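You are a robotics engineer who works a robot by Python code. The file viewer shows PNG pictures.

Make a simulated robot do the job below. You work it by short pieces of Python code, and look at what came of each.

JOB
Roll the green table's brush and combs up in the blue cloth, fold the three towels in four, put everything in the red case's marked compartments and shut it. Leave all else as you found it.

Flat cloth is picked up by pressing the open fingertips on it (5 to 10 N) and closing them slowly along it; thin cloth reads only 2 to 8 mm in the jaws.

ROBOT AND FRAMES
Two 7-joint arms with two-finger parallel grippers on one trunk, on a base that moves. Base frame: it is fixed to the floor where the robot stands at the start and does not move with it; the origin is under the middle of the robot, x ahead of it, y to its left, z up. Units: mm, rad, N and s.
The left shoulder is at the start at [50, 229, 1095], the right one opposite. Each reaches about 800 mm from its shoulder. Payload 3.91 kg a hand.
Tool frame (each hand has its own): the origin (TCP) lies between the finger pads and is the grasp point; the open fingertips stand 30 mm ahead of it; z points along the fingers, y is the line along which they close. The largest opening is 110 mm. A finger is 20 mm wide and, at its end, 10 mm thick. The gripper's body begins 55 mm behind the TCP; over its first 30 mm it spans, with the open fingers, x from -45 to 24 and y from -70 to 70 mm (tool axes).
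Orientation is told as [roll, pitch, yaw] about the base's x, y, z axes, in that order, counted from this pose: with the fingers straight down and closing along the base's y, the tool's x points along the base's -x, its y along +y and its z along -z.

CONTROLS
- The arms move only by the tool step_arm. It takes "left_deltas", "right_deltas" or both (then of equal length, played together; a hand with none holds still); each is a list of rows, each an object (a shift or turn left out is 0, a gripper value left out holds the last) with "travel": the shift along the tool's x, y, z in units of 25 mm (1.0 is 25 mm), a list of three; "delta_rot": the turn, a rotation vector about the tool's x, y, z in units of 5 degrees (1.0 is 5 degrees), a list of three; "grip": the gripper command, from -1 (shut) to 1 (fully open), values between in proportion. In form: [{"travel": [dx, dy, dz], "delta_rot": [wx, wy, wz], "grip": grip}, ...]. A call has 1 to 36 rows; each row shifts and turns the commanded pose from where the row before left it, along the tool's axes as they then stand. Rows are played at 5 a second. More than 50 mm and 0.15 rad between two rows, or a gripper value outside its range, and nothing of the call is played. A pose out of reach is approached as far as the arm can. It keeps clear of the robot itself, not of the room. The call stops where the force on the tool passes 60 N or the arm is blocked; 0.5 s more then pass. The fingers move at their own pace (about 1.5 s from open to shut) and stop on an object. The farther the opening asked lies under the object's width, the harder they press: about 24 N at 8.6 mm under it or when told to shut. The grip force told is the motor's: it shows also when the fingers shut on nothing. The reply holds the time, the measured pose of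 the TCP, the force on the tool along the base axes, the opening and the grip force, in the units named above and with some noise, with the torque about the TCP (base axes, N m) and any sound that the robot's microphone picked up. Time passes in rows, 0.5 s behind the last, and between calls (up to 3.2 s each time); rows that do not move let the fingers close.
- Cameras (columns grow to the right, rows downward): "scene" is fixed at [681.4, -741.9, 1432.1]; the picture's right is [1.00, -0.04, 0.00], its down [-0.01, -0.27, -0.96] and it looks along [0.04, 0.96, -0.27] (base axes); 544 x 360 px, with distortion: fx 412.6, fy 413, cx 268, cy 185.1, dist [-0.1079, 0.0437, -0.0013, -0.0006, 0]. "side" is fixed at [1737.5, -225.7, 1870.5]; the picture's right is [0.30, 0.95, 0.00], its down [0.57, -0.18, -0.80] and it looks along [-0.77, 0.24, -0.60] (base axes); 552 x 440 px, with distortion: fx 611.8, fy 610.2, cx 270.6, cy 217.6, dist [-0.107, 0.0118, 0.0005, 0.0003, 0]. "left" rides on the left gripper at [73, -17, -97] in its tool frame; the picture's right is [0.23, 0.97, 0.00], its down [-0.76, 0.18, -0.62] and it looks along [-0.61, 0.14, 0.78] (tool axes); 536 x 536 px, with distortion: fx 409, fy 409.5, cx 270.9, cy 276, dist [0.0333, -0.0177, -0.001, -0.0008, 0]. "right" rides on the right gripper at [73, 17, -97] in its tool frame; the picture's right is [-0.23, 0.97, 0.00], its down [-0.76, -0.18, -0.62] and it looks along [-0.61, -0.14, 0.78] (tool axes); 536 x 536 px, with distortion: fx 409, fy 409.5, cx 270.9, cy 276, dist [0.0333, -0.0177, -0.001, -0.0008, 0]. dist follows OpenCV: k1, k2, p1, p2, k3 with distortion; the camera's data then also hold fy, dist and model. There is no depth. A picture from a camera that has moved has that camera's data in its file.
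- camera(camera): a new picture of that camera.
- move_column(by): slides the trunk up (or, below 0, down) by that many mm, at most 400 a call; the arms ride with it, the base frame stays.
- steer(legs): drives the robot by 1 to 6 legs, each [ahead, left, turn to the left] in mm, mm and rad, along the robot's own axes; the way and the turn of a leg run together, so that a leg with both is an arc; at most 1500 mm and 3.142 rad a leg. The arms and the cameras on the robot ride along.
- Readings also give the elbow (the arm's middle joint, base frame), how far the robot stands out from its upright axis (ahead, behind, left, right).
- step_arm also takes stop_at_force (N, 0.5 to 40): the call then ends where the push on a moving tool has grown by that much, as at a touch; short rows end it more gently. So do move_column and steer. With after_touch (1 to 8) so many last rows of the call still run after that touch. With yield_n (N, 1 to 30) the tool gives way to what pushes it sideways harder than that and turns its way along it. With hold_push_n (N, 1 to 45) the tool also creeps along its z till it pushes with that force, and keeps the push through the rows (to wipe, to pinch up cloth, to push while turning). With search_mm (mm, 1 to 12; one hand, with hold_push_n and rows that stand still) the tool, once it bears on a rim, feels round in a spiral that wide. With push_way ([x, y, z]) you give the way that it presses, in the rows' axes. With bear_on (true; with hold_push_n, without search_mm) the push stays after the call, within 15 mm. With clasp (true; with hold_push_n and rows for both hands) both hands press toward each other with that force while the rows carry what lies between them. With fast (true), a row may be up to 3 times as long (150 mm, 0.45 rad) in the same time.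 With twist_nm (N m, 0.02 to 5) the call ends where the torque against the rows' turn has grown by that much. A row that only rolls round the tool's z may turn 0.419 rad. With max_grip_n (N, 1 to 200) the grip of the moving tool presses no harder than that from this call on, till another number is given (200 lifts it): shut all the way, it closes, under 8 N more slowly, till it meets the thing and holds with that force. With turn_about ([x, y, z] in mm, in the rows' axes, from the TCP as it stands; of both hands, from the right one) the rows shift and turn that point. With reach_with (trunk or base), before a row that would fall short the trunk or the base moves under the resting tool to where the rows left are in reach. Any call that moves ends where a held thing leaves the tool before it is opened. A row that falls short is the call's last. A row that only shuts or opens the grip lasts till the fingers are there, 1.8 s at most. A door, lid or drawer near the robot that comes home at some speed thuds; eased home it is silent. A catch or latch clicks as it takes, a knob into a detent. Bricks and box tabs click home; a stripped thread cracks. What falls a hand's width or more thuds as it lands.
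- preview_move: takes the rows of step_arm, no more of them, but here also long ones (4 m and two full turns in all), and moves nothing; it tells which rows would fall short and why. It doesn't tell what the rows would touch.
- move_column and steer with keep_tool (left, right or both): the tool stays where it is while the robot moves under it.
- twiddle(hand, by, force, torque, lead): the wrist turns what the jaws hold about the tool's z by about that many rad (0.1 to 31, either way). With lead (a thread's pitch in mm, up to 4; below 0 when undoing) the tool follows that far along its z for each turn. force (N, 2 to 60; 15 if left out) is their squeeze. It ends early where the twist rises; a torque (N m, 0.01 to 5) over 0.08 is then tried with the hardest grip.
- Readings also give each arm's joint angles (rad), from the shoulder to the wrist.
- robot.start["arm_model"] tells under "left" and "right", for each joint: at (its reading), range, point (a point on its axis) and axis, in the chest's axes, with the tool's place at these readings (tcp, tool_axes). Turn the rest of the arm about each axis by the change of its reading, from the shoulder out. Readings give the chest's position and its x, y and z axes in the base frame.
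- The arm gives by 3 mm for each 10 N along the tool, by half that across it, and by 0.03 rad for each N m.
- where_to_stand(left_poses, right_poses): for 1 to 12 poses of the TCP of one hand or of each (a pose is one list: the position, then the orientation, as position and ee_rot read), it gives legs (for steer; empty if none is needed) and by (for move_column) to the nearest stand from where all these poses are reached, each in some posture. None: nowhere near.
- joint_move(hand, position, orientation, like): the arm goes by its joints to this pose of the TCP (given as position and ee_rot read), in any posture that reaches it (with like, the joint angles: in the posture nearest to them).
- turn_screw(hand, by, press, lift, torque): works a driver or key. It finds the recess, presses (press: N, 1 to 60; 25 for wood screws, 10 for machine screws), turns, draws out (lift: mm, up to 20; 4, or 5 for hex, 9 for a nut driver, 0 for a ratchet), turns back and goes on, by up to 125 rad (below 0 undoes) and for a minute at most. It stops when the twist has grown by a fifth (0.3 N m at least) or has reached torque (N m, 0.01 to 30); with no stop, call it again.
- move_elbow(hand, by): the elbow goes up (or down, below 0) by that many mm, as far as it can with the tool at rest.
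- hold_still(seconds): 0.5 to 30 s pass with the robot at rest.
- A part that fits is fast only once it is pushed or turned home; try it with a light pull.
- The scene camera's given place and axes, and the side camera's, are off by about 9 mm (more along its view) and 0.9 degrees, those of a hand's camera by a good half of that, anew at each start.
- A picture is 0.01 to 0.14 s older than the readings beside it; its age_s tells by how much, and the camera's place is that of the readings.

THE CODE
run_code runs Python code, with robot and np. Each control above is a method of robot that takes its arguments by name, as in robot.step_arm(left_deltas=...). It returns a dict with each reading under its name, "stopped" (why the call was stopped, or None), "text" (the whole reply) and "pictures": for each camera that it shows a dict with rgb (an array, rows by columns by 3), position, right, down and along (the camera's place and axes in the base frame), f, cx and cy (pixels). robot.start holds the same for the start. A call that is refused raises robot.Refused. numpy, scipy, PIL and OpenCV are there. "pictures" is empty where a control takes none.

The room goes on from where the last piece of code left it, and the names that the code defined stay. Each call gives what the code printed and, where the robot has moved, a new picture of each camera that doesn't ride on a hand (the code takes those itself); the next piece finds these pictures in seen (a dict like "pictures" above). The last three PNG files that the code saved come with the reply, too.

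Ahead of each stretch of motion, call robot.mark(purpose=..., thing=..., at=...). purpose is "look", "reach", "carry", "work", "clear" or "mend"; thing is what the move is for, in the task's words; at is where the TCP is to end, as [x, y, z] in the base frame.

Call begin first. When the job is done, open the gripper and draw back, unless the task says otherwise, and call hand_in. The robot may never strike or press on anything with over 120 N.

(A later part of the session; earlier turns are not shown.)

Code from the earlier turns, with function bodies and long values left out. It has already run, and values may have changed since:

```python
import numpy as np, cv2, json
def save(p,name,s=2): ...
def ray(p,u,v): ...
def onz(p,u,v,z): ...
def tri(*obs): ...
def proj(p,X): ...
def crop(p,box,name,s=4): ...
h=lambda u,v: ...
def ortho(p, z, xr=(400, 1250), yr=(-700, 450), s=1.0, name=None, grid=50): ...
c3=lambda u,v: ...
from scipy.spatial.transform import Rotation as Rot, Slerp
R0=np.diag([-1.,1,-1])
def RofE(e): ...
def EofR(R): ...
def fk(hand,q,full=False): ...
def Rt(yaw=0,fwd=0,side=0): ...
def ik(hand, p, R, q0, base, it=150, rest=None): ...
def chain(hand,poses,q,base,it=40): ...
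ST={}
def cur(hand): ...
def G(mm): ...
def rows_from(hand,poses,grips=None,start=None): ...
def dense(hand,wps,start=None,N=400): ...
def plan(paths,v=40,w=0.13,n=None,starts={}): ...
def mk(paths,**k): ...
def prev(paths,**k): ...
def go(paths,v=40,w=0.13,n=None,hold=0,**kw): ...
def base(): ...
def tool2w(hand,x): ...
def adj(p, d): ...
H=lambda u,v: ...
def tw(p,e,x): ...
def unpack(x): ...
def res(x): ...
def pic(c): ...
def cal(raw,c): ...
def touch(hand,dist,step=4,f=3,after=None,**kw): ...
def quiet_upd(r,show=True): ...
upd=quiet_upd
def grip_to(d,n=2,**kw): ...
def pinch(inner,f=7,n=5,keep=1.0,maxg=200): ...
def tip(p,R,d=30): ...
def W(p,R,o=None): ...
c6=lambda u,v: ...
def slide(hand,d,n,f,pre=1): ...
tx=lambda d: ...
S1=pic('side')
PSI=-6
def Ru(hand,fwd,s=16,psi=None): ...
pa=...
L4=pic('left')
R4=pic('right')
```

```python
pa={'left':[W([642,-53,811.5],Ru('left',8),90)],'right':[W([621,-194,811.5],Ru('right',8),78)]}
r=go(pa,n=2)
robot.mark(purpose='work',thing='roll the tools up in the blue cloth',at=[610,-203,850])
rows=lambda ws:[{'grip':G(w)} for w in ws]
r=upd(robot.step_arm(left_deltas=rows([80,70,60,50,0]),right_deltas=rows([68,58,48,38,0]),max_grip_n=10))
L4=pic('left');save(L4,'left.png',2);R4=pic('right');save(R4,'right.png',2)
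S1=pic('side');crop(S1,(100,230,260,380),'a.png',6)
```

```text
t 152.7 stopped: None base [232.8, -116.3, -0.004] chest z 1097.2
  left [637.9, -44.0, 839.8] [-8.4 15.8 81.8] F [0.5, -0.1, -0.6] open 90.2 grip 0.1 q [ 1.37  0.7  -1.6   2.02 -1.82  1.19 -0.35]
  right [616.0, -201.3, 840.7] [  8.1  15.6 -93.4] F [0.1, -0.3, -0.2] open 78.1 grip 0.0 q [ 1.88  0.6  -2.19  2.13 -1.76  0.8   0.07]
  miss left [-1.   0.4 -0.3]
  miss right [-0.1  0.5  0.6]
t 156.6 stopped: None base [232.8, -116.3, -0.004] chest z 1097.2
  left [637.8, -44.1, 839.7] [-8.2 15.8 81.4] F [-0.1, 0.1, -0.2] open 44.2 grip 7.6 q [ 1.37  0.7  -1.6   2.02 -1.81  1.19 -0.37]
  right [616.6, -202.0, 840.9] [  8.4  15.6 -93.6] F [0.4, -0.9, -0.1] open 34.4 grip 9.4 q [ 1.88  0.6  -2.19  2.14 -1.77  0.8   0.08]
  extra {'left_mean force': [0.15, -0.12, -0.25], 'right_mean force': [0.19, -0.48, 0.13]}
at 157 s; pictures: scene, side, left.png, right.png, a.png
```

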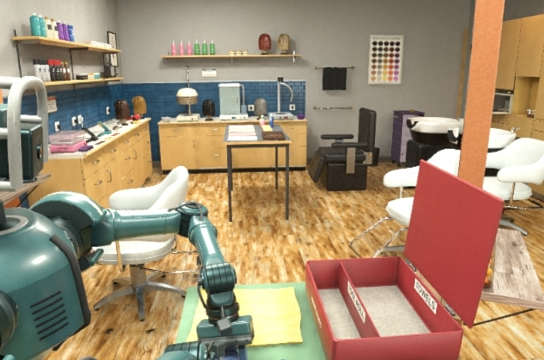

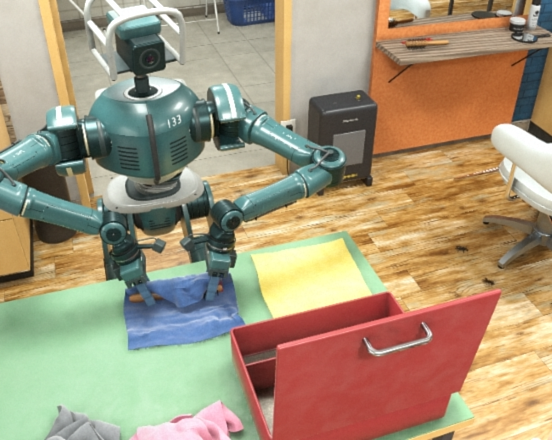

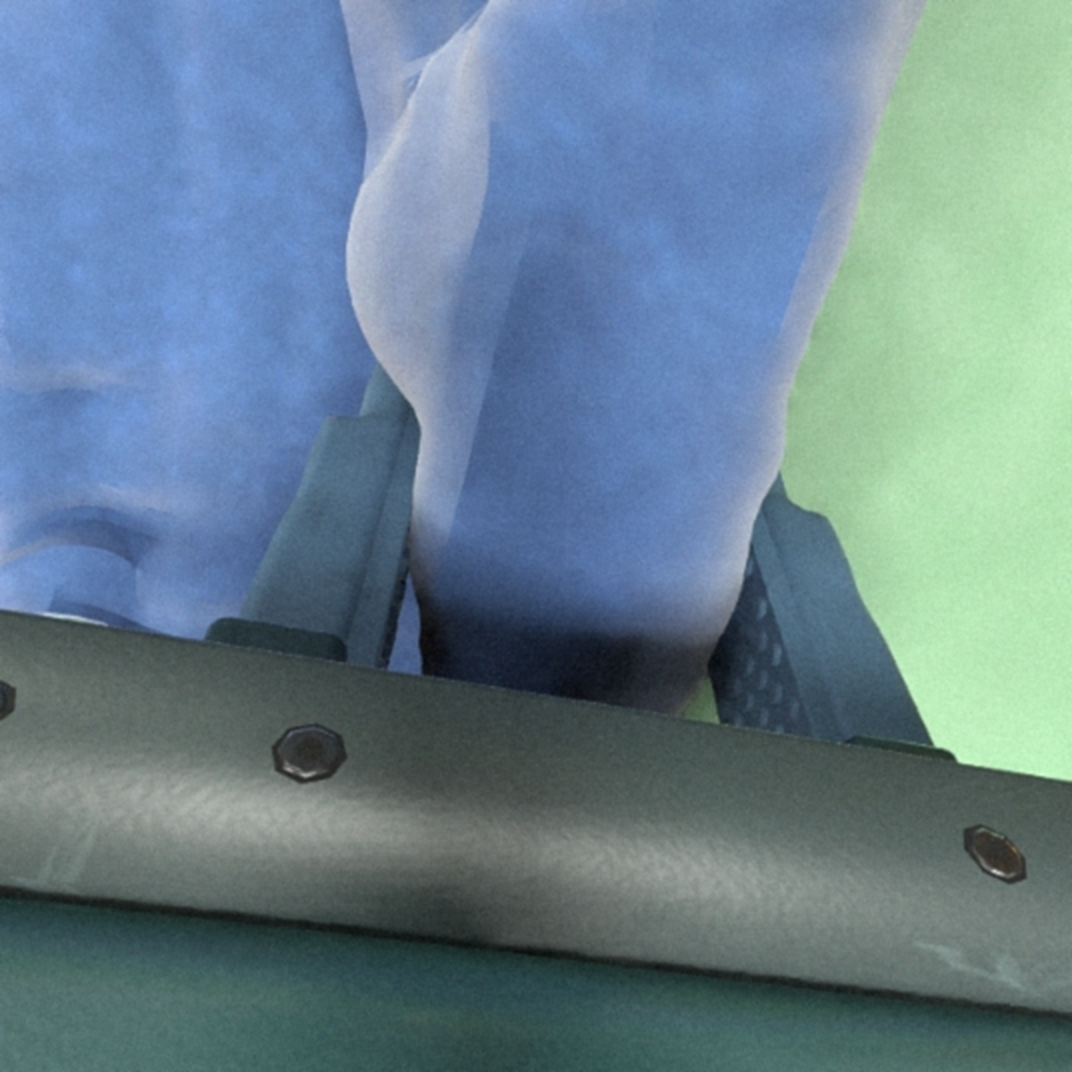

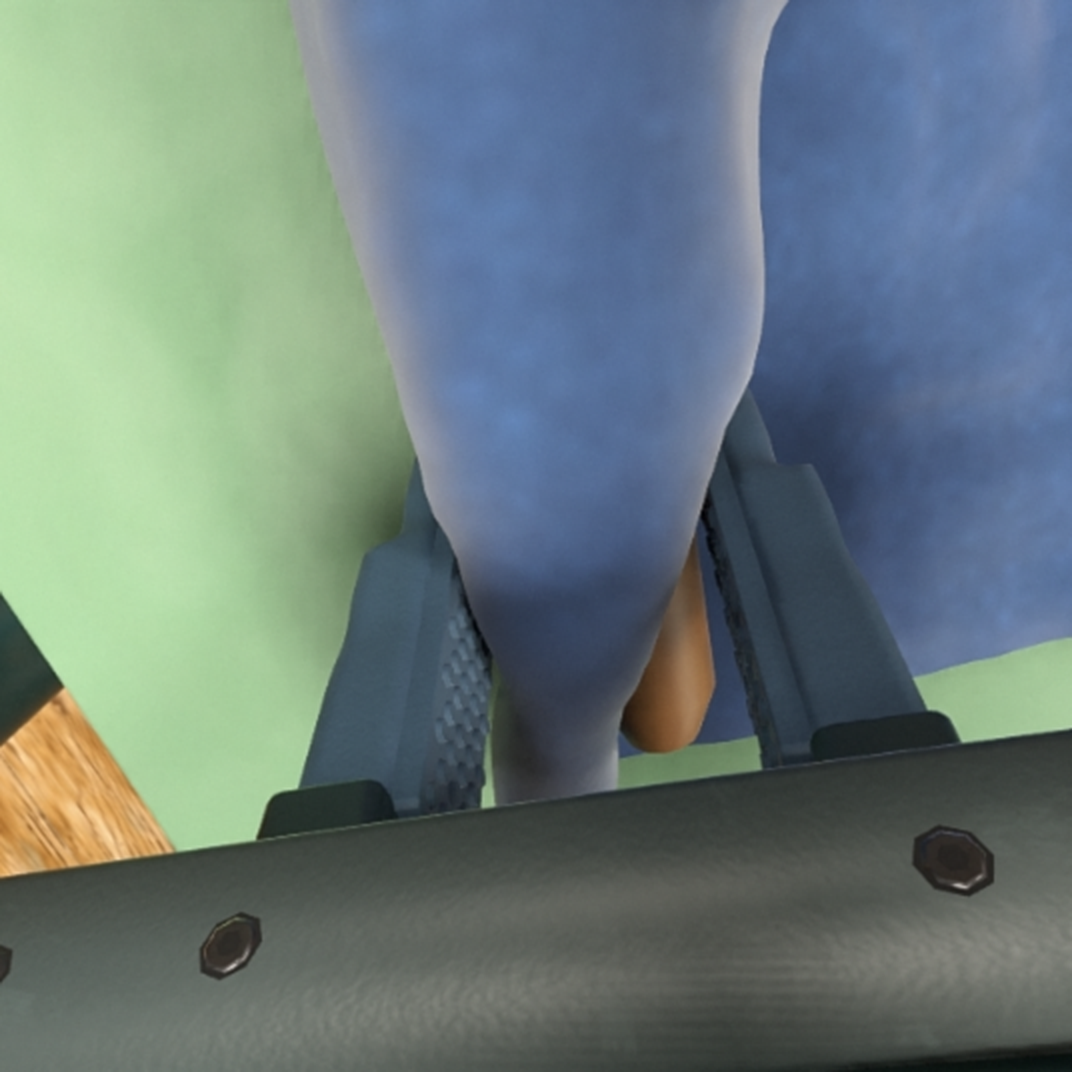

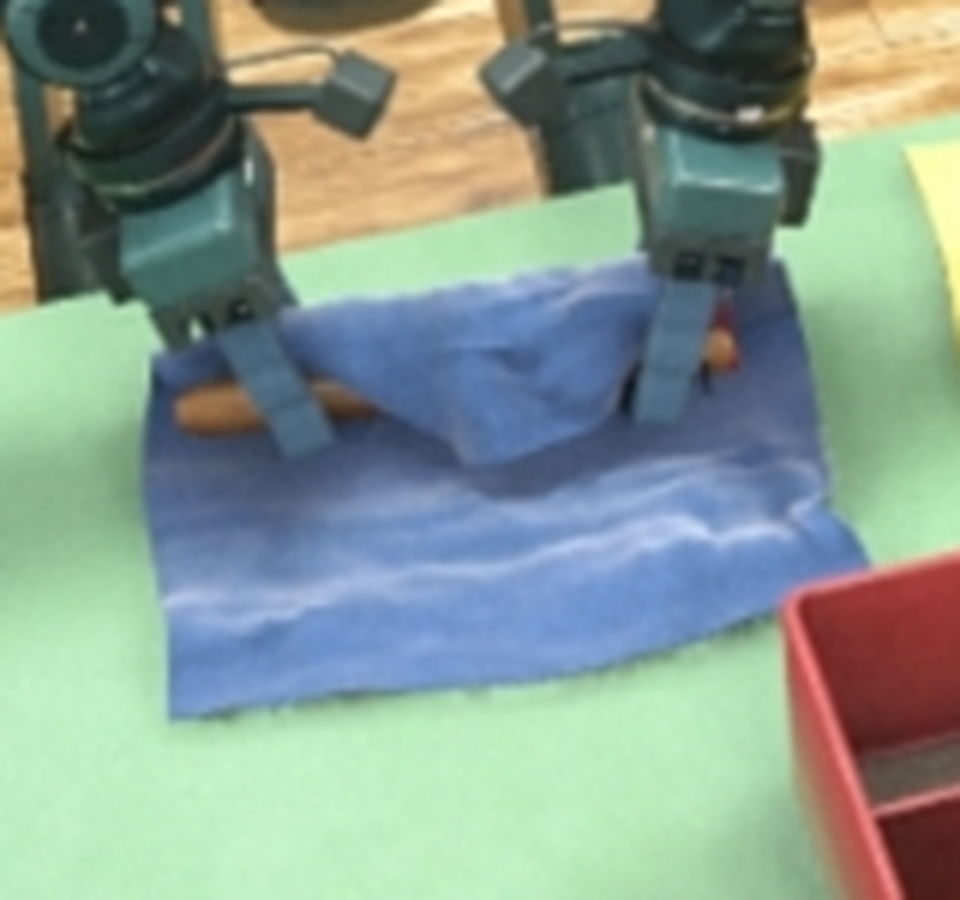

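```python
import inspect
print({k:v for k,v in ST.items() if k not in('text','pictures')})
S=pic('side'); C=pic('scene'); L=pic('left'); R=pic('right')
save(S,'s.png',2); save(L,'l.png',2); save(R,'r.png',2)
```

```text
{'stopped': None, 'clock': 156.6, 'left_position': [637.8, -44.1, 839.7], 'left_ee_rot': [-0.143, 0.276, 1.421], 'left_wrist_force': [-0.1, 0.1, -0.2], 'left_torque': [0.01, 0.03, -0.12], 'left_opening': 44.2, 'left_finger_force': 7.6, 'left_joint angles': [1.37, 0.703, -1.599, 2.016, -1.806, 1.187, -0.368], 'left_elbow': [528.1, 295.9, 1046.9], 'right_position': [616.6, -202.0, 840.9], 'right_ee_rot': [0.147, 0.272, -1.633], 'right_wrist_force': [0.4, -0.9, -0.1], 'right_torque': [0.07, -0.11, -0.02], 'right_opening': 34.4, 'right_finger_force': 9.4, 'right_joint angles': [1.88, 0.602, -2.189, 2.136, -1.766, 0.798, 0.077], 'right_elbow': [535.0, -509.0, 1167.0], 'trunk travel left (down, up)': [-318.0, 185.0], 'robot x, y, heading': [232.8, -116.3, -0.004], 'stands out': [460.0, 300.0, 470.0, 460.0], 'chest position': [231.5, -117.1, 1097.2], 'chest axes': [[1.0, -0.0047, 0.0], [0.0047, 1.0, 0.0], [0.0, 0.0, 1.0]], 'arm_model': {'left': {'at': [-0.36844, 2.56371, 0.81681, 1.1966, -0.73077, 1.98776, -2.73493], 'range': [[-1.15192, 2.96706], [-0.40143, 2.56563], [-2.56563, 2.56563], [0.03491, 2.51327], [-2.86234, 2.86234], [-2.00713, 2.00713], [-3.00197, 3.00197]], 'point': [[50.0, 164.6, 0.0], [50.0, 229.0, 0.0], [78.1, 279.8, 72.7], [159.2, 386.1, 244.7], [239.5, 365.4, 297.0], [410.5, 290.1, 378.9], [410.4, 290.2, 323.9]], 'axis': [[0.0, -1.0, 0.0], [0.9329, 0.0, -0.3602], [-0.3017, -0.5462, -0.7814], [0.5454, 0.5734, -0.6114], [-0.8382, 0.3687, -0.4019], [0.4028, 0.9153, -0.0004], [0.0032, -0.001, 1.0]], 'slides': [False, False, False, False, False, False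, False], 'tcp': [409.9, 290.3, 188.9], 'tool_axes': [[-1.0, 0.0079, 0.0032], [0.0079, 1.0, 0.001], [-0.0032, 0.001, -1.0]]}, 'right': {'at': [2.59618, 0.46635, -2.02895, 1.52542, -0.70407, 1.72578, -2.23001], 'range': [[-1.15192, 2.96706], [-0.40143, 2.56563], [-2.56563, 2.56563], [0.03491, 2.51327], [-2.86234, 2.86234], [-2.00713, 2.00713], [-3.00197, 3.00197]], 'point': [[50.0, -164.6, 0.0], [50.0, -229.0, 0.0], [93.1, -270.8, 71.0], [205.4, -352.4, 239.0], [272.5, -287.2, 268.6], [396.5, -128.1, 299.1], [396.6, -128.5, 244.1]], 'axis': [[0.0, -1.0, 0.0], [0.8549, 0.0, -0.5188], [0.4634, -0.4497, 0.7636], [-0.6636, 0.3951, 0.6353], [0.6078, 0.7798, 0.1499], [-0.7882, 0.6155, -0.0061], [0.0021, -0.0073, -1.0]], 'slides': [False, False, False, False, False, False, False], 'tcp': [396.8, -129.5, 109.2], 'tool_axes': [[-1.0, 0.0037, -0.0021], [0.0037, 1.0, -0.0072], [0.0021, -0.0073, -1.0]]}}, "right joints allow a turn about the tool's z of": [2.967, -3.142], "left joints allow a turn about the tool's z of": [2.618, -3.491], 'stopped in row 7 (left hand)': "the force on the tool changed by as much as was asked; the commanded pose now lies on the row's line, as far along as the tool got", 'stopped in row 7 (right hand)': "the force on the tool changed by as much as was asked; the commanded pose now lies on the row's line, as far along as the tool got", 'left_mean force': [0.15, -0.12, -0.25], 'right_mean force': [0.19, -0.48, 0.13], 'taken': '', 'stopped in row 6 (right hand)': "the force on the tool changed by as much as was asked; the commanded pose now lies on the row's line, as far along as the tool got", 'stopped in row 3 (left hand)': 'the held thing left the tool; the commanded pose is now the measured one', 'stopped in row 8 (right hand)': "the force on the tool changed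 by as much as was asked; the commanded pose now lies on the row's line, as far along as the tool got", 'left_still pressing with': 8}
at 157 s; pictures: s.png, l.png, r.png
```

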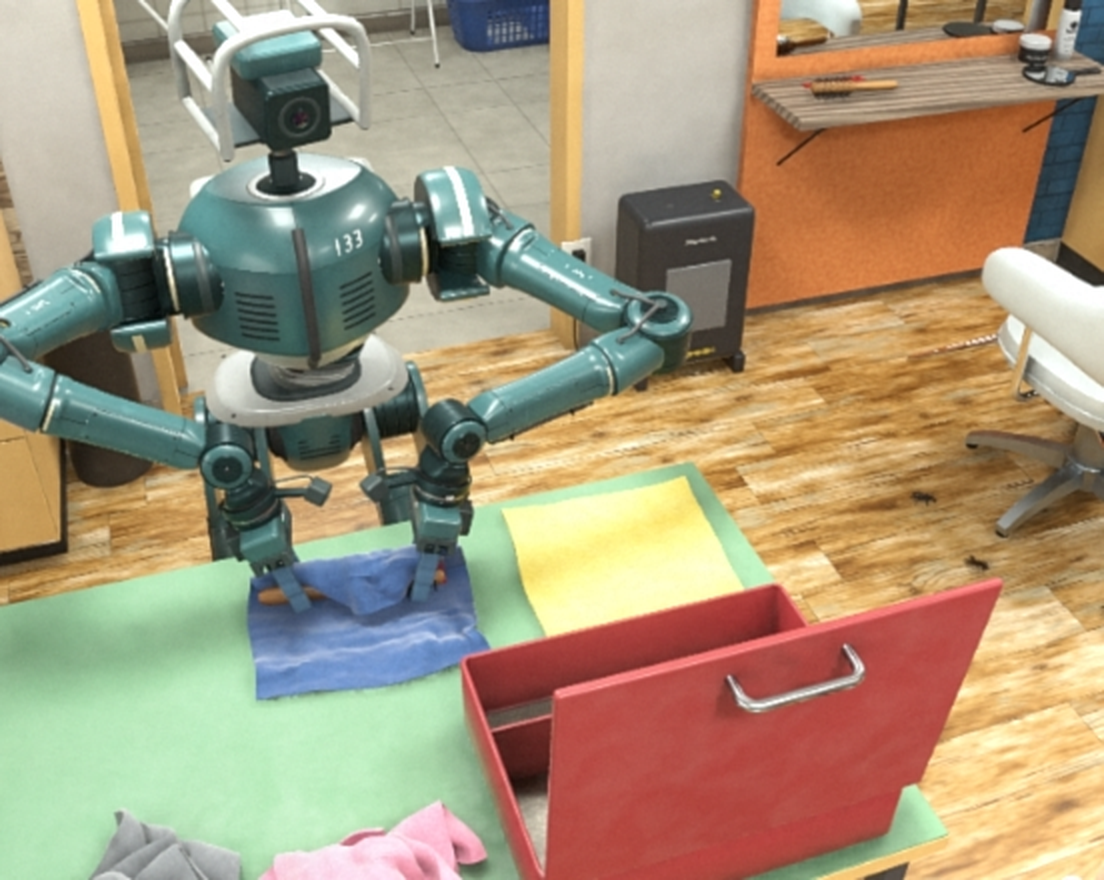

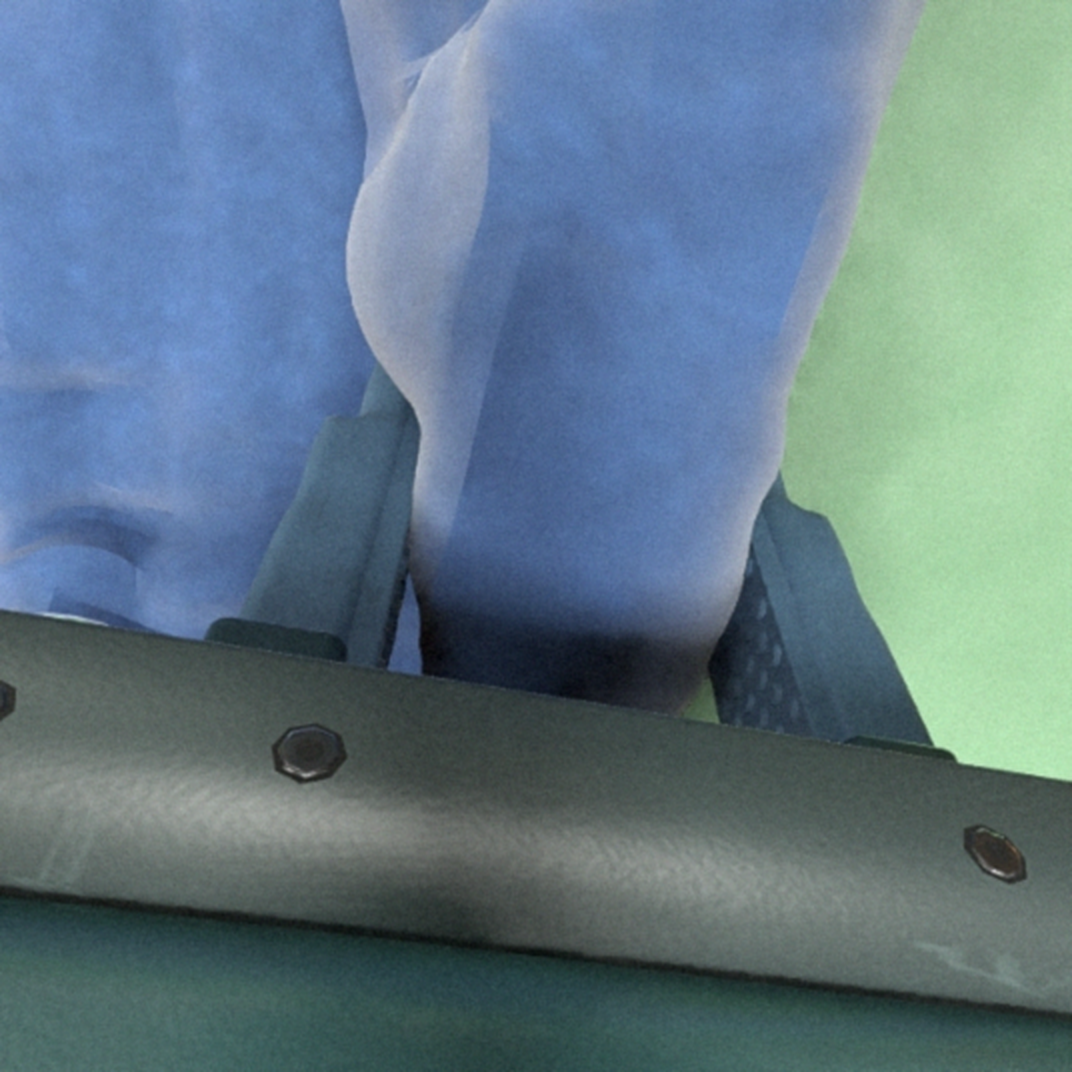

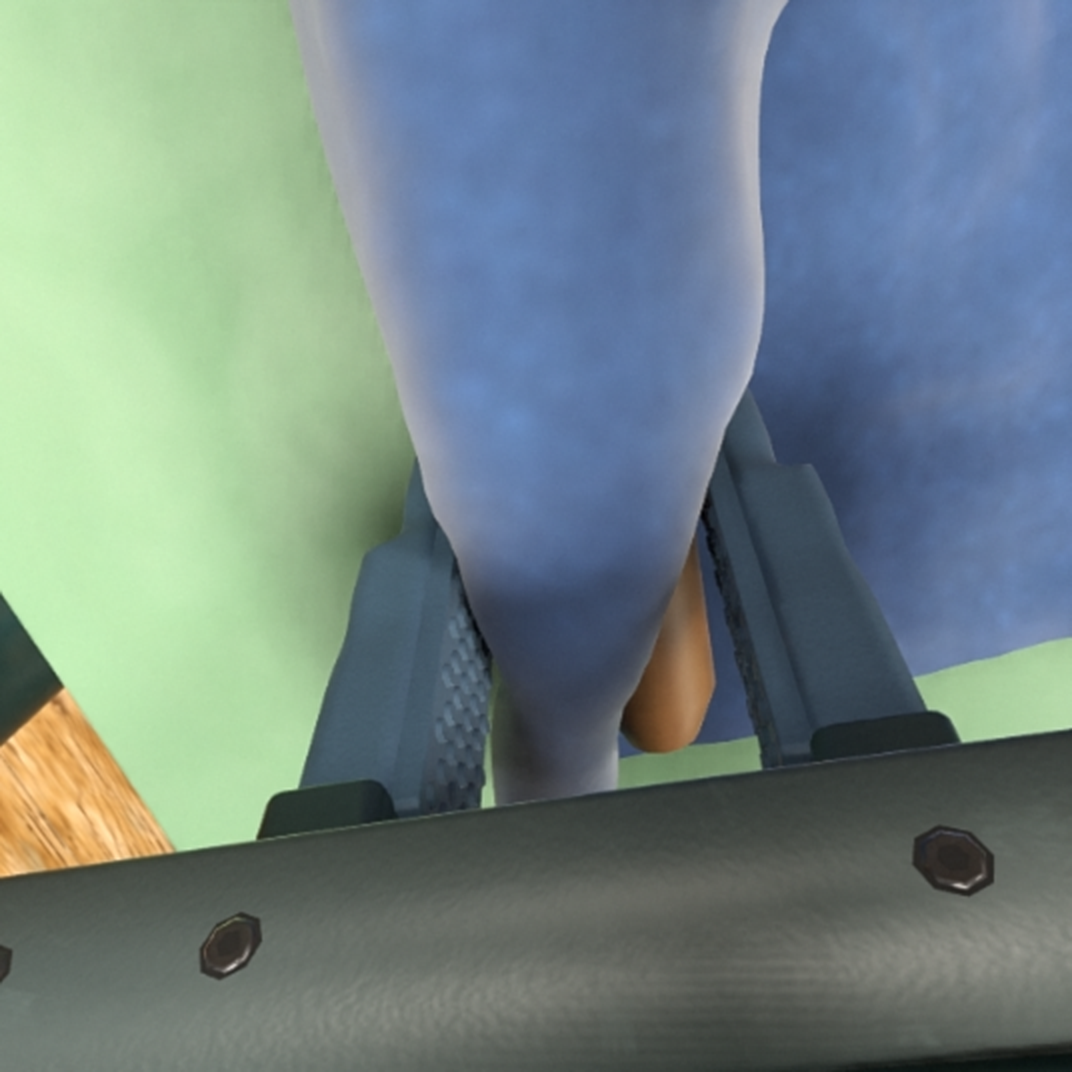

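```python
crop(S,(100,230,260,380),'s6.png',6)
save(C,'c.png',2)
crop(C,(170,190,330,330),'c6.png',6)
```

```text
at 157 s; pictures: s6.png, c.png, c6.png
```

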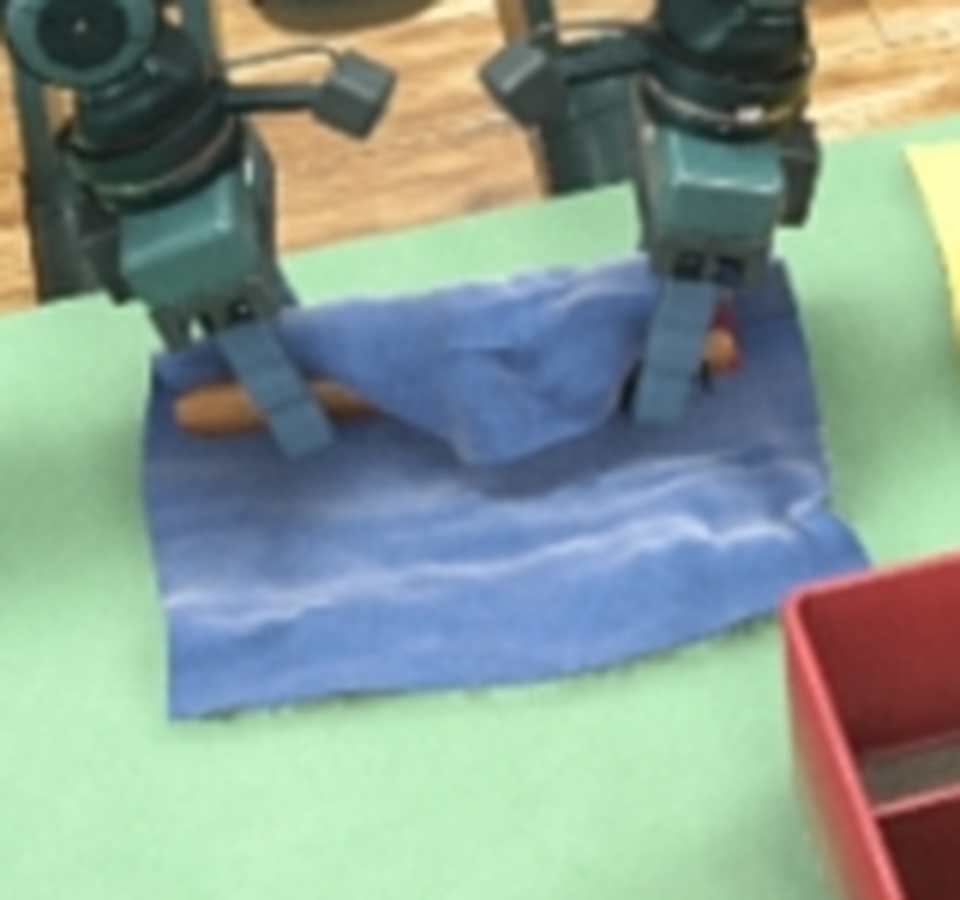

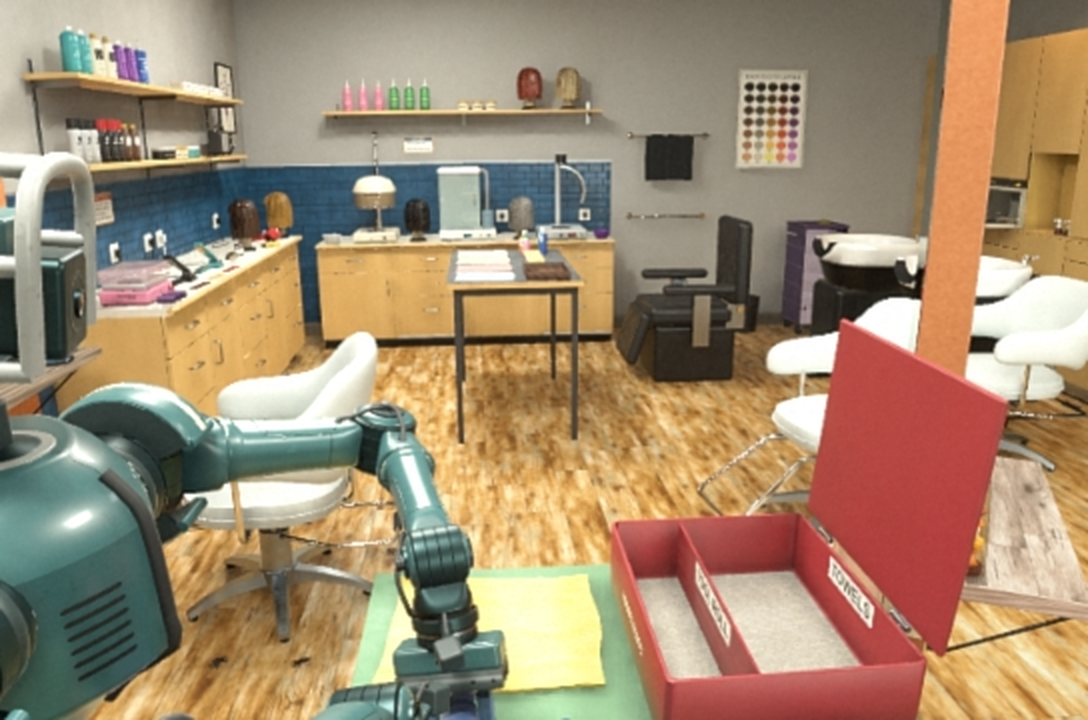

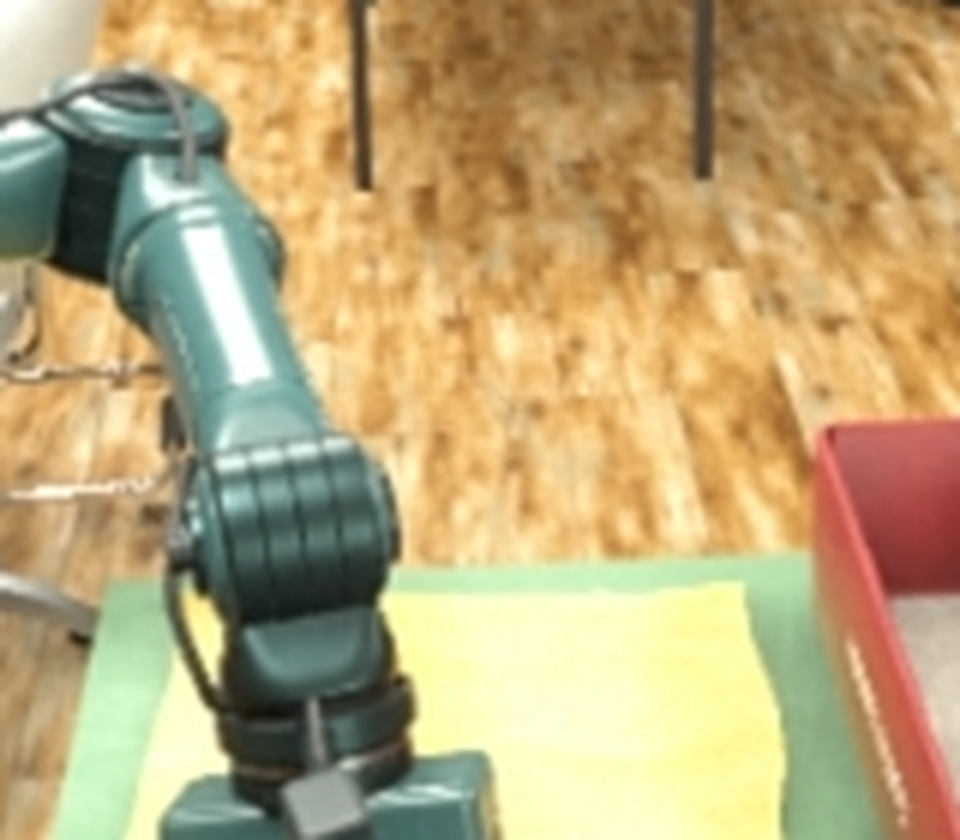

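```python
def low_off(R,op,d=17):
    # lowest finger corner relative to the bundle axis (axis d mm behind the tips)
    pts=[[sx*10,sy*(op/2+t),d] for sx in(-1,1) for sy in(-1,1) for t in(0,10)]
    return min((R@np.array(q))[2] for q in pts)
def AX(hand,c,fwd,op=None,d=17,s=16,psi=None):
    R=Ru(hand,fwd,s,psi);return (np.array(c,float)-R[:,2]*(30-d),R,op)
U=np.array([np.cos(np.radians(PSI)),np.sin(np.radians(PSI)),0])
c0={hh:cur(hh)[0]+cur(hh)[1][:,2]*13 for hh in('left','right')};print(c0)
ops={'left':44.2,'right':34.4}
for a in(8,-10,-20,-30,-40,-50,-58):
    print(a,[round(low_off(Ru(hh,a),ops[hh]),1) for hh in c0])
def stroke(c0,angs,dus,zs):
    return {hh:[AX(hh,np.r_[(c0[hh]+U*du)[:2],z[hh]],a) for a,du,z in zip(angs,dus,zs)] for hh in c0}
angs=[-10,-22,-34,-46,-57];dus=[2,0,-12,-28,-40]
zs=[{hh:max(c0[hh][2],803.5-low_off(Ru(hh,a),ops['left']))-(0 if hh=='left' else 0) for hh in c0} for a in angs];print(zs)
P1=stroke(c0,angs,dus,zs);prev(P1)
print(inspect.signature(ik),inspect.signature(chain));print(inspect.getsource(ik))
```

```text
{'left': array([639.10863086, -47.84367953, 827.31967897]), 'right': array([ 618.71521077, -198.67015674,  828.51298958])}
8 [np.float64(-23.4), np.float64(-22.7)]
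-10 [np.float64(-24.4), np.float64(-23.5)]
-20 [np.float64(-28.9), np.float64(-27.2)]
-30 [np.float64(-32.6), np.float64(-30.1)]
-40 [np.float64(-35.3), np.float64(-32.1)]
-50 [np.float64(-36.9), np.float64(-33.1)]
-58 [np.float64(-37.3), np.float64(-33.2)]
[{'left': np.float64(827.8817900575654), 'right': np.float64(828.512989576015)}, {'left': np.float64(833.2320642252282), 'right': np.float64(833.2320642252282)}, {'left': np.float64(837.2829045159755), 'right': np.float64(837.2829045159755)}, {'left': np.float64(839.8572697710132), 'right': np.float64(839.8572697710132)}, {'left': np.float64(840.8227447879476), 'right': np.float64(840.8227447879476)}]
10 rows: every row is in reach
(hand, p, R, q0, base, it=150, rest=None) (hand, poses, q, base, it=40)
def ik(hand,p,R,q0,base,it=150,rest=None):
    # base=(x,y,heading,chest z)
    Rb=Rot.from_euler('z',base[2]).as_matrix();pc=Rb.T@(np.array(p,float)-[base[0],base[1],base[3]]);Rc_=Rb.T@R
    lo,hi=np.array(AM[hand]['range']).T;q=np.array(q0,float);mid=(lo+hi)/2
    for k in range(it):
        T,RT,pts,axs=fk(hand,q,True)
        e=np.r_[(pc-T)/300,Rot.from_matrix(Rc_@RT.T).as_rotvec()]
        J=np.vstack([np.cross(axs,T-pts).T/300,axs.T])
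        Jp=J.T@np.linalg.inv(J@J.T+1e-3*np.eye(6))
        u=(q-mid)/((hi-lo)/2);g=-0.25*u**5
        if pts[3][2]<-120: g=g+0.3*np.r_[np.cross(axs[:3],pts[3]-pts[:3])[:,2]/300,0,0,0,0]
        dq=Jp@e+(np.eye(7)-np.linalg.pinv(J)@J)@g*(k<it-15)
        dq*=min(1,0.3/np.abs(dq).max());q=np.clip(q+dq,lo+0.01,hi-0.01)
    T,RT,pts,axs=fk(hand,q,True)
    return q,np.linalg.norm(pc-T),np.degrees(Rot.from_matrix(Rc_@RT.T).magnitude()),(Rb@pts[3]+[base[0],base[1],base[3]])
at 157 s; pictures: scene, side
```

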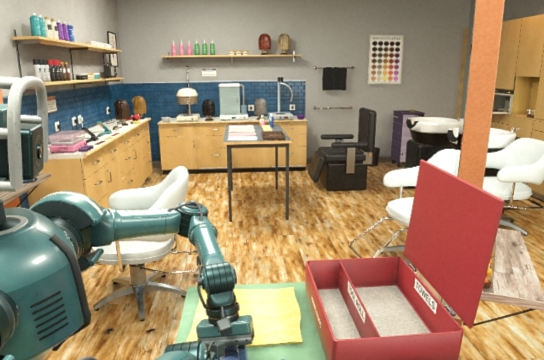

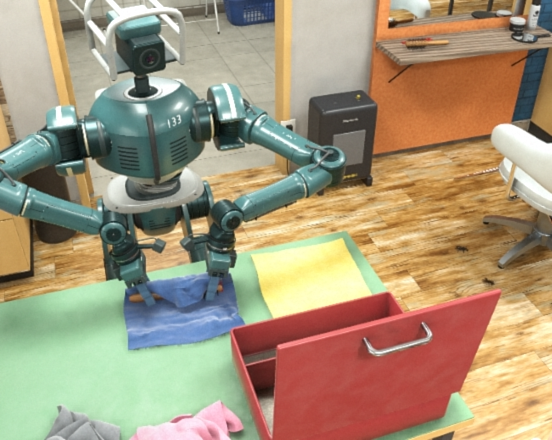

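```python
robot.mark(purpose='work',thing='roll the brush and combs up in the blue cloth',at=P1['left'][-1][0].round().tolist())
go(P1,w=0.11)
S=pic('side'); L=pic('left'); R=pic('right')
crop(S,(100,230,260,380),'s6.png',6); save(L,'l.png',2); save(R,'r.png',2)
```

```text
t 159.6 stopped: None base [232.8, -116.3, -0.004] chest z 1098.3
  left [611.6, -40.9, 847.5] [57.9  8.6 97.9] F [1.2, -0.8, -2.6] open 42.0 grip 9.3 q [ 1.25  0.38 -1.54  1.23 -0.91  1.86 -0.6 ]
  right [588.4, -199.3, 847.9] [ -58.4    8.9 -109.4] F [-0.6, -3.0, 0.3] open 33.9 grip 8.8 q [ 1.49  0.5  -1.94  1.43 -0.59  1.51 -0.63]
  miss left [ 1.5  0.3 -0.1]
  miss right [-0.6 -0.2  0.3]
at 160 s; pictures: scene, side, s6.png, l.png, r.png
```

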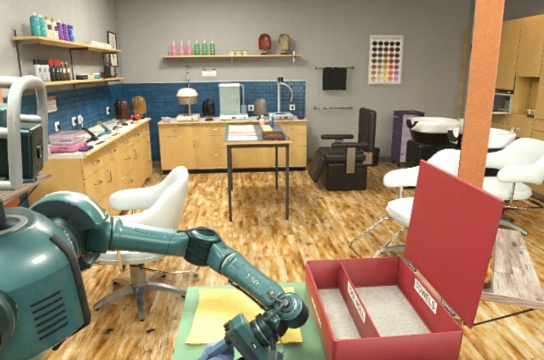

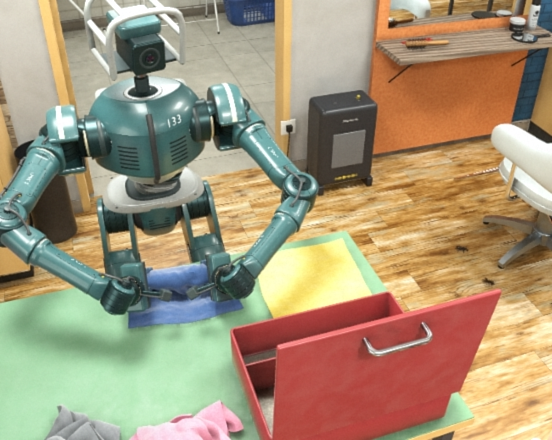

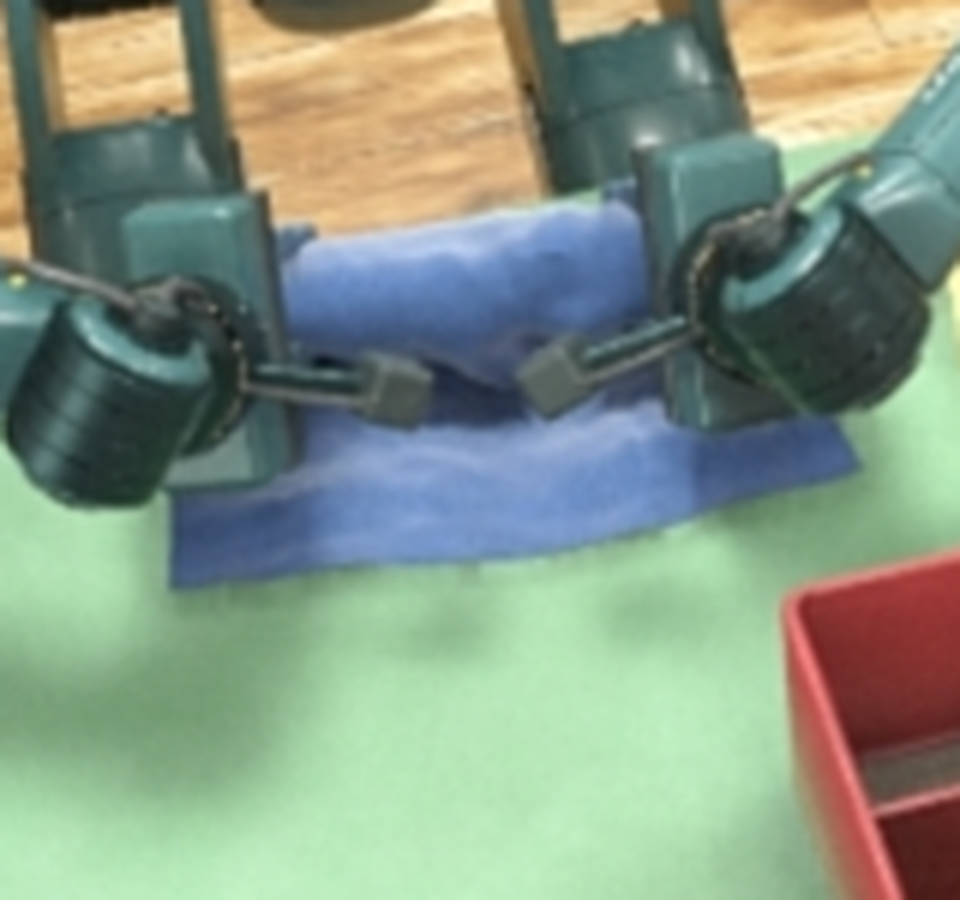

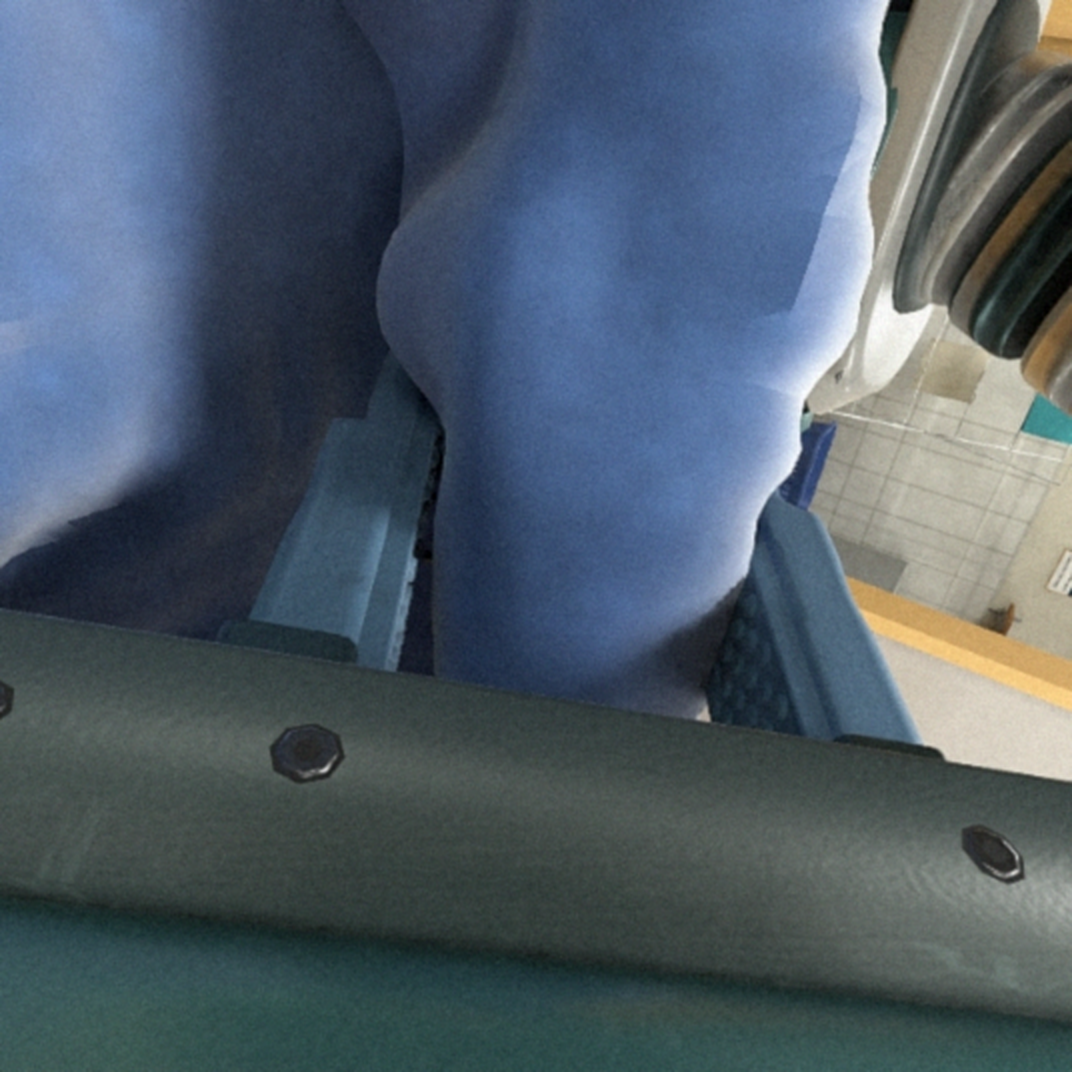

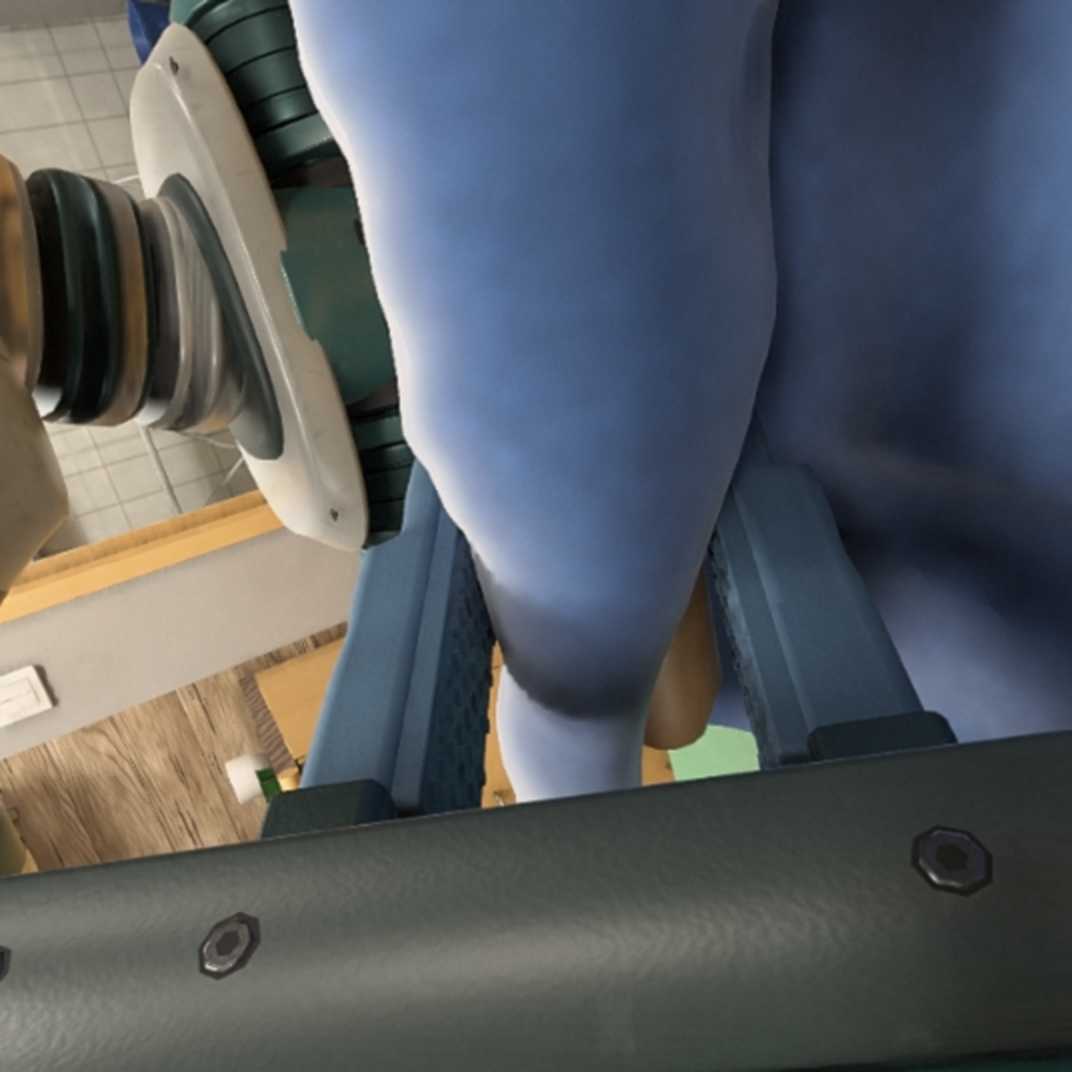

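```python
for u,v in[(170,588),(350,575),(500,563),(700,510),(860,468)]:
    print(onz(S,*c6(u,v),801).round())
print('ridge',[onz(S,*c6(u,v),815).round() for u,v in[(330,455),(480,430),(640,410)]])
print('top back',[onz(S,*c6(u,v),865).round() for u,v in[(320,243),(450,218),(580,200)]])
print('front',[onz(S,*c6(u,v),835).round() for u,v in[(340,345),(420,350),(500,385)]])
c1={hh:cur(hh)[0]+cur(hh)[1][:,2]*13 for hh in('left','right')};print(c1)
for hh in c1:
  for b in [base(),(base()[0]-50,)+base()[1:],base()[:3]+(1160,)]:
    q=np.array(ST[hh+'_joint angles'])
    for a in(-40,-20,0,20,35,45,55):
        p,Rr,_=AX(hh,c1[hh],a);q,e,ea,el=ik(hh,p,Rr,q,b)
        if a>=35: print(hh,np.round(b),a,q.round(2),round(e,1),round(ea,1),el.round())
```

```text
[ 693. -263.  801.]
[ 707. -194.  801.]
[ 718. -136.  801.]
[713. -53. 801.]
[709.  14. 801.]
ridge [array([ 653., -192.,  815.]), array([ 656., -131.,  815.]), array([664., -66., 815.])]
top back [array([ 581., -179.,  865.]), array([ 582., -125.,  865.]), array([586., -71., 865.])]
front [array([ 611., -179.,  835.]), array([ 624., -148.,  835.]), array([ 654., -120.,  835.])]
{'left': array([600.83849827, -43.44001142, 840.66344952]), 'right': array([ 578.29861007, -194.63373026,  841.17780927])}
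left [ 231. -117.   -0. 1098.] 35 [ 1.09  0.82 -1.52  2.43 -2.59  1.29 -0.1 ] 0.0 0.0 [484. 324. 995.]
left [ 231. -117.   -0. 1098.] 45 [ 1.01  0.83 -1.58  2.48 -2.85  1.29 -0.06] 9.8 3.1 [472. 327. 979.]
left [ 231. -117.   -0. 1098.] 55 [ 1.08  0.83 -1.79  2.5  -2.85  1.33  0.09] 66.1 21.1 [478. 327. 989.]
left [ 181. -117.   -0. 1098.] 35 [ 1.14  0.8  -1.49  2.27 -2.49  1.19 -0.2 ] 0.0 0.0 [ 442.  320. 1003.]
left [ 181. -117.   -0. 1098.] 45 [ 1.01  0.82 -1.47  2.33 -2.79  1.18 -0.17] 0.0 0.0 [426. 324. 980.]
left [ 181. -117.   -0. 1098.] 55 [ 0.96  0.84 -1.55  2.37 -2.85  1.17 -0.08] 43.0 14.2 [416. 328. 971.]
left [ 231. -117.   -0. 1160.] 35 [ 1.05  0.81 -1.7   2.32 -2.79  1.15 -0.02] 0.0 0.0 [ 480.  321. 1044.]
left [ 231. -117.   -0. 1160.] 45 [ 1.01  0.81 -1.79  2.36 -2.85  1.18  0.08] 43.9 14.4 [ 474.  322. 1036.]
left [ 231. -117.   -0. 1160.] 55 [ 1.16  0.75 -2.07  2.42 -2.85  1.31  0.3 ] 99.4 31.2 [ 499.  310. 1057.]
right [ 231. -117.   -0. 1098.] 35 [ 1.34  0.7  -1.82  2.5  -2.66  1.44  0.36] 0.0 0.0 [ 522. -531. 1037.]
right [ 231. -117.   -0. 1098.] 45 [ 1.55  0.54 -2.15  2.5  -2.85  1.51  0.64] 8.3 2.2 [ 553. -493. 1080.]
right [ 231. -117.   -0. 1098.] 55 [ 1.89  0.01 -2.56  2.5  -2.85  1.6   1.29] 2.3 1.6 [ 580. -340. 1180.]
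right [ 181. -117.   -0. 1098.] 35 [ 1.31  0.72 -1.71  2.35 -2.59  1.33  0.2 ] 0.0 0.0 [ 466. -538. 1033.]
right [ 181. -117.   -0. 1098.] 45 [ 1.33  0.69 -1.86  2.39 -2.85  1.4   0.32] 0.6 0.2 [ 473. -529. 1033.]
right [ 181. -117.   -0. 1098.] 55 [ 1.82  0.29 -2.47  2.4  -2.85  1.44  0.98] 21.9 6.7 [ 525. -423. 1158.]
right [ 231. -117.   -0. 1160.] 35 [ 1.15  0.7  -1.87  2.38 -2.85  1.37  0.33] 5.8 1.8 [ 505. -532. 1052.]
right [ 231. -117.   -0. 1160.] 45 [ 1.66  0.25 -2.51  2.39 -2.85  1.43  1.05] 26.0 7.9 [ 584. -413. 1172.]
right [ 231. -117.   -0. 1160.] 55 [ 1.71 -0.07 -2.56  2.37 -2.85  1.63  1.35] 27.5 6.1 [ 589. -316. 1186.]
at 160 s; pictures: none, as the robot has not moved
```

```python
def AXo(hand,c,fwd,op,d,off=0,s=16):
    # off: shift of the jaw centre toward the front finger
    R=Ru(hand,fwd,s);n=R[:,1]*np.sign((Ru(hand,0,s)[:,1])@U)
    return (np.array(c,float)-R[:,2]*(30-d)+n*off,R,op)
def lowz(w,op=None):
    p,R,o=w;o=op or o
    return round(min((p+R@np.array([sx*10,sy*(o/2+10),30]))[2] for sx in(-1,1) for sy in(-1,1)),1)
c=c1['right']
Pr=[AXo('right',c,-56,60,12,-11),AXo('right',c,-42,92,-6,-12),AXo('right',c,0,96,-2,0),AXo('right',c,24,90,6,2),AXo('right',c,35,78,12,3)]
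print([lowz(w) for w in Pr])
prev({'right':Pr},v=14,w=0.14)
```

```text
[np.float64(809.1), np.float64(814.0), np.float64(840.3), np.float64(811.8), np.float64(803.1)]
14 rows: every row is in reach
at 160 s; pictures: scene, side
```

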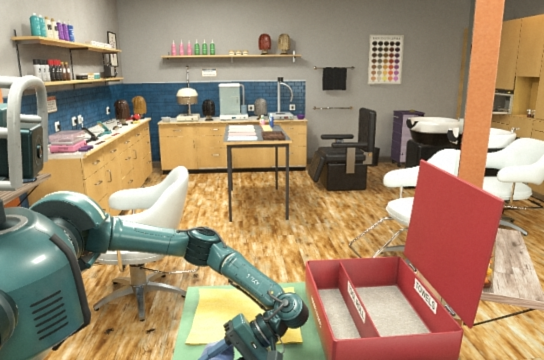

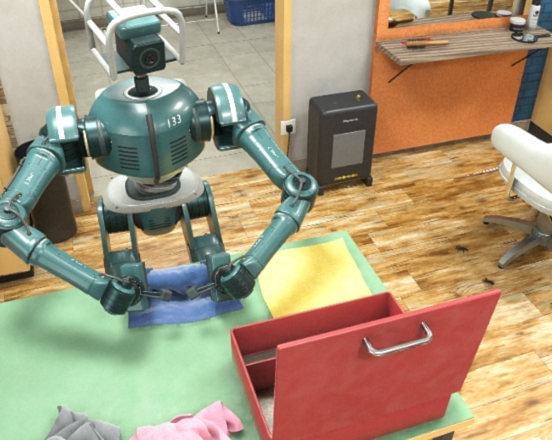

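```python
robot.mark(purpose='reach',thing='blue cloth roll (next grip, right hand)',at=Pr[-1][0].round().tolist())
go({'right':Pr},v=12,w=0.13)
S=pic('side'); L=pic('left'); R=pic('right')
crop(S,(100,230,260,380),'s6.png',6); save(L,'l.png',2); save(R,'r.png',2)
```

```text
t 163.1 stopped: None base [232.8, -116.3, -0.004] chest z 1098.2
  left [610.9, -41.6, 847.4] [57.9  8.5 97.9] F [0.3, -3.1, -2.3] open 40.9 grip 9.1 q [ 1.25  0.38 -1.54  1.23 -0.91  1.86 -0.59]
  right [570.1, -197.7, 856.1] [ 36.3  13.1 -86.8] F [0.1, -0.6, -0.1] open 77.8 grip 0.0 q [ 1.82  0.5  -2.25  2.51 -2.61  1.23  0.76]
  miss right [-0.3  1.1 -1. ]
at 163 s; pictures: scene, side, s6.png, l.png, r.png
```

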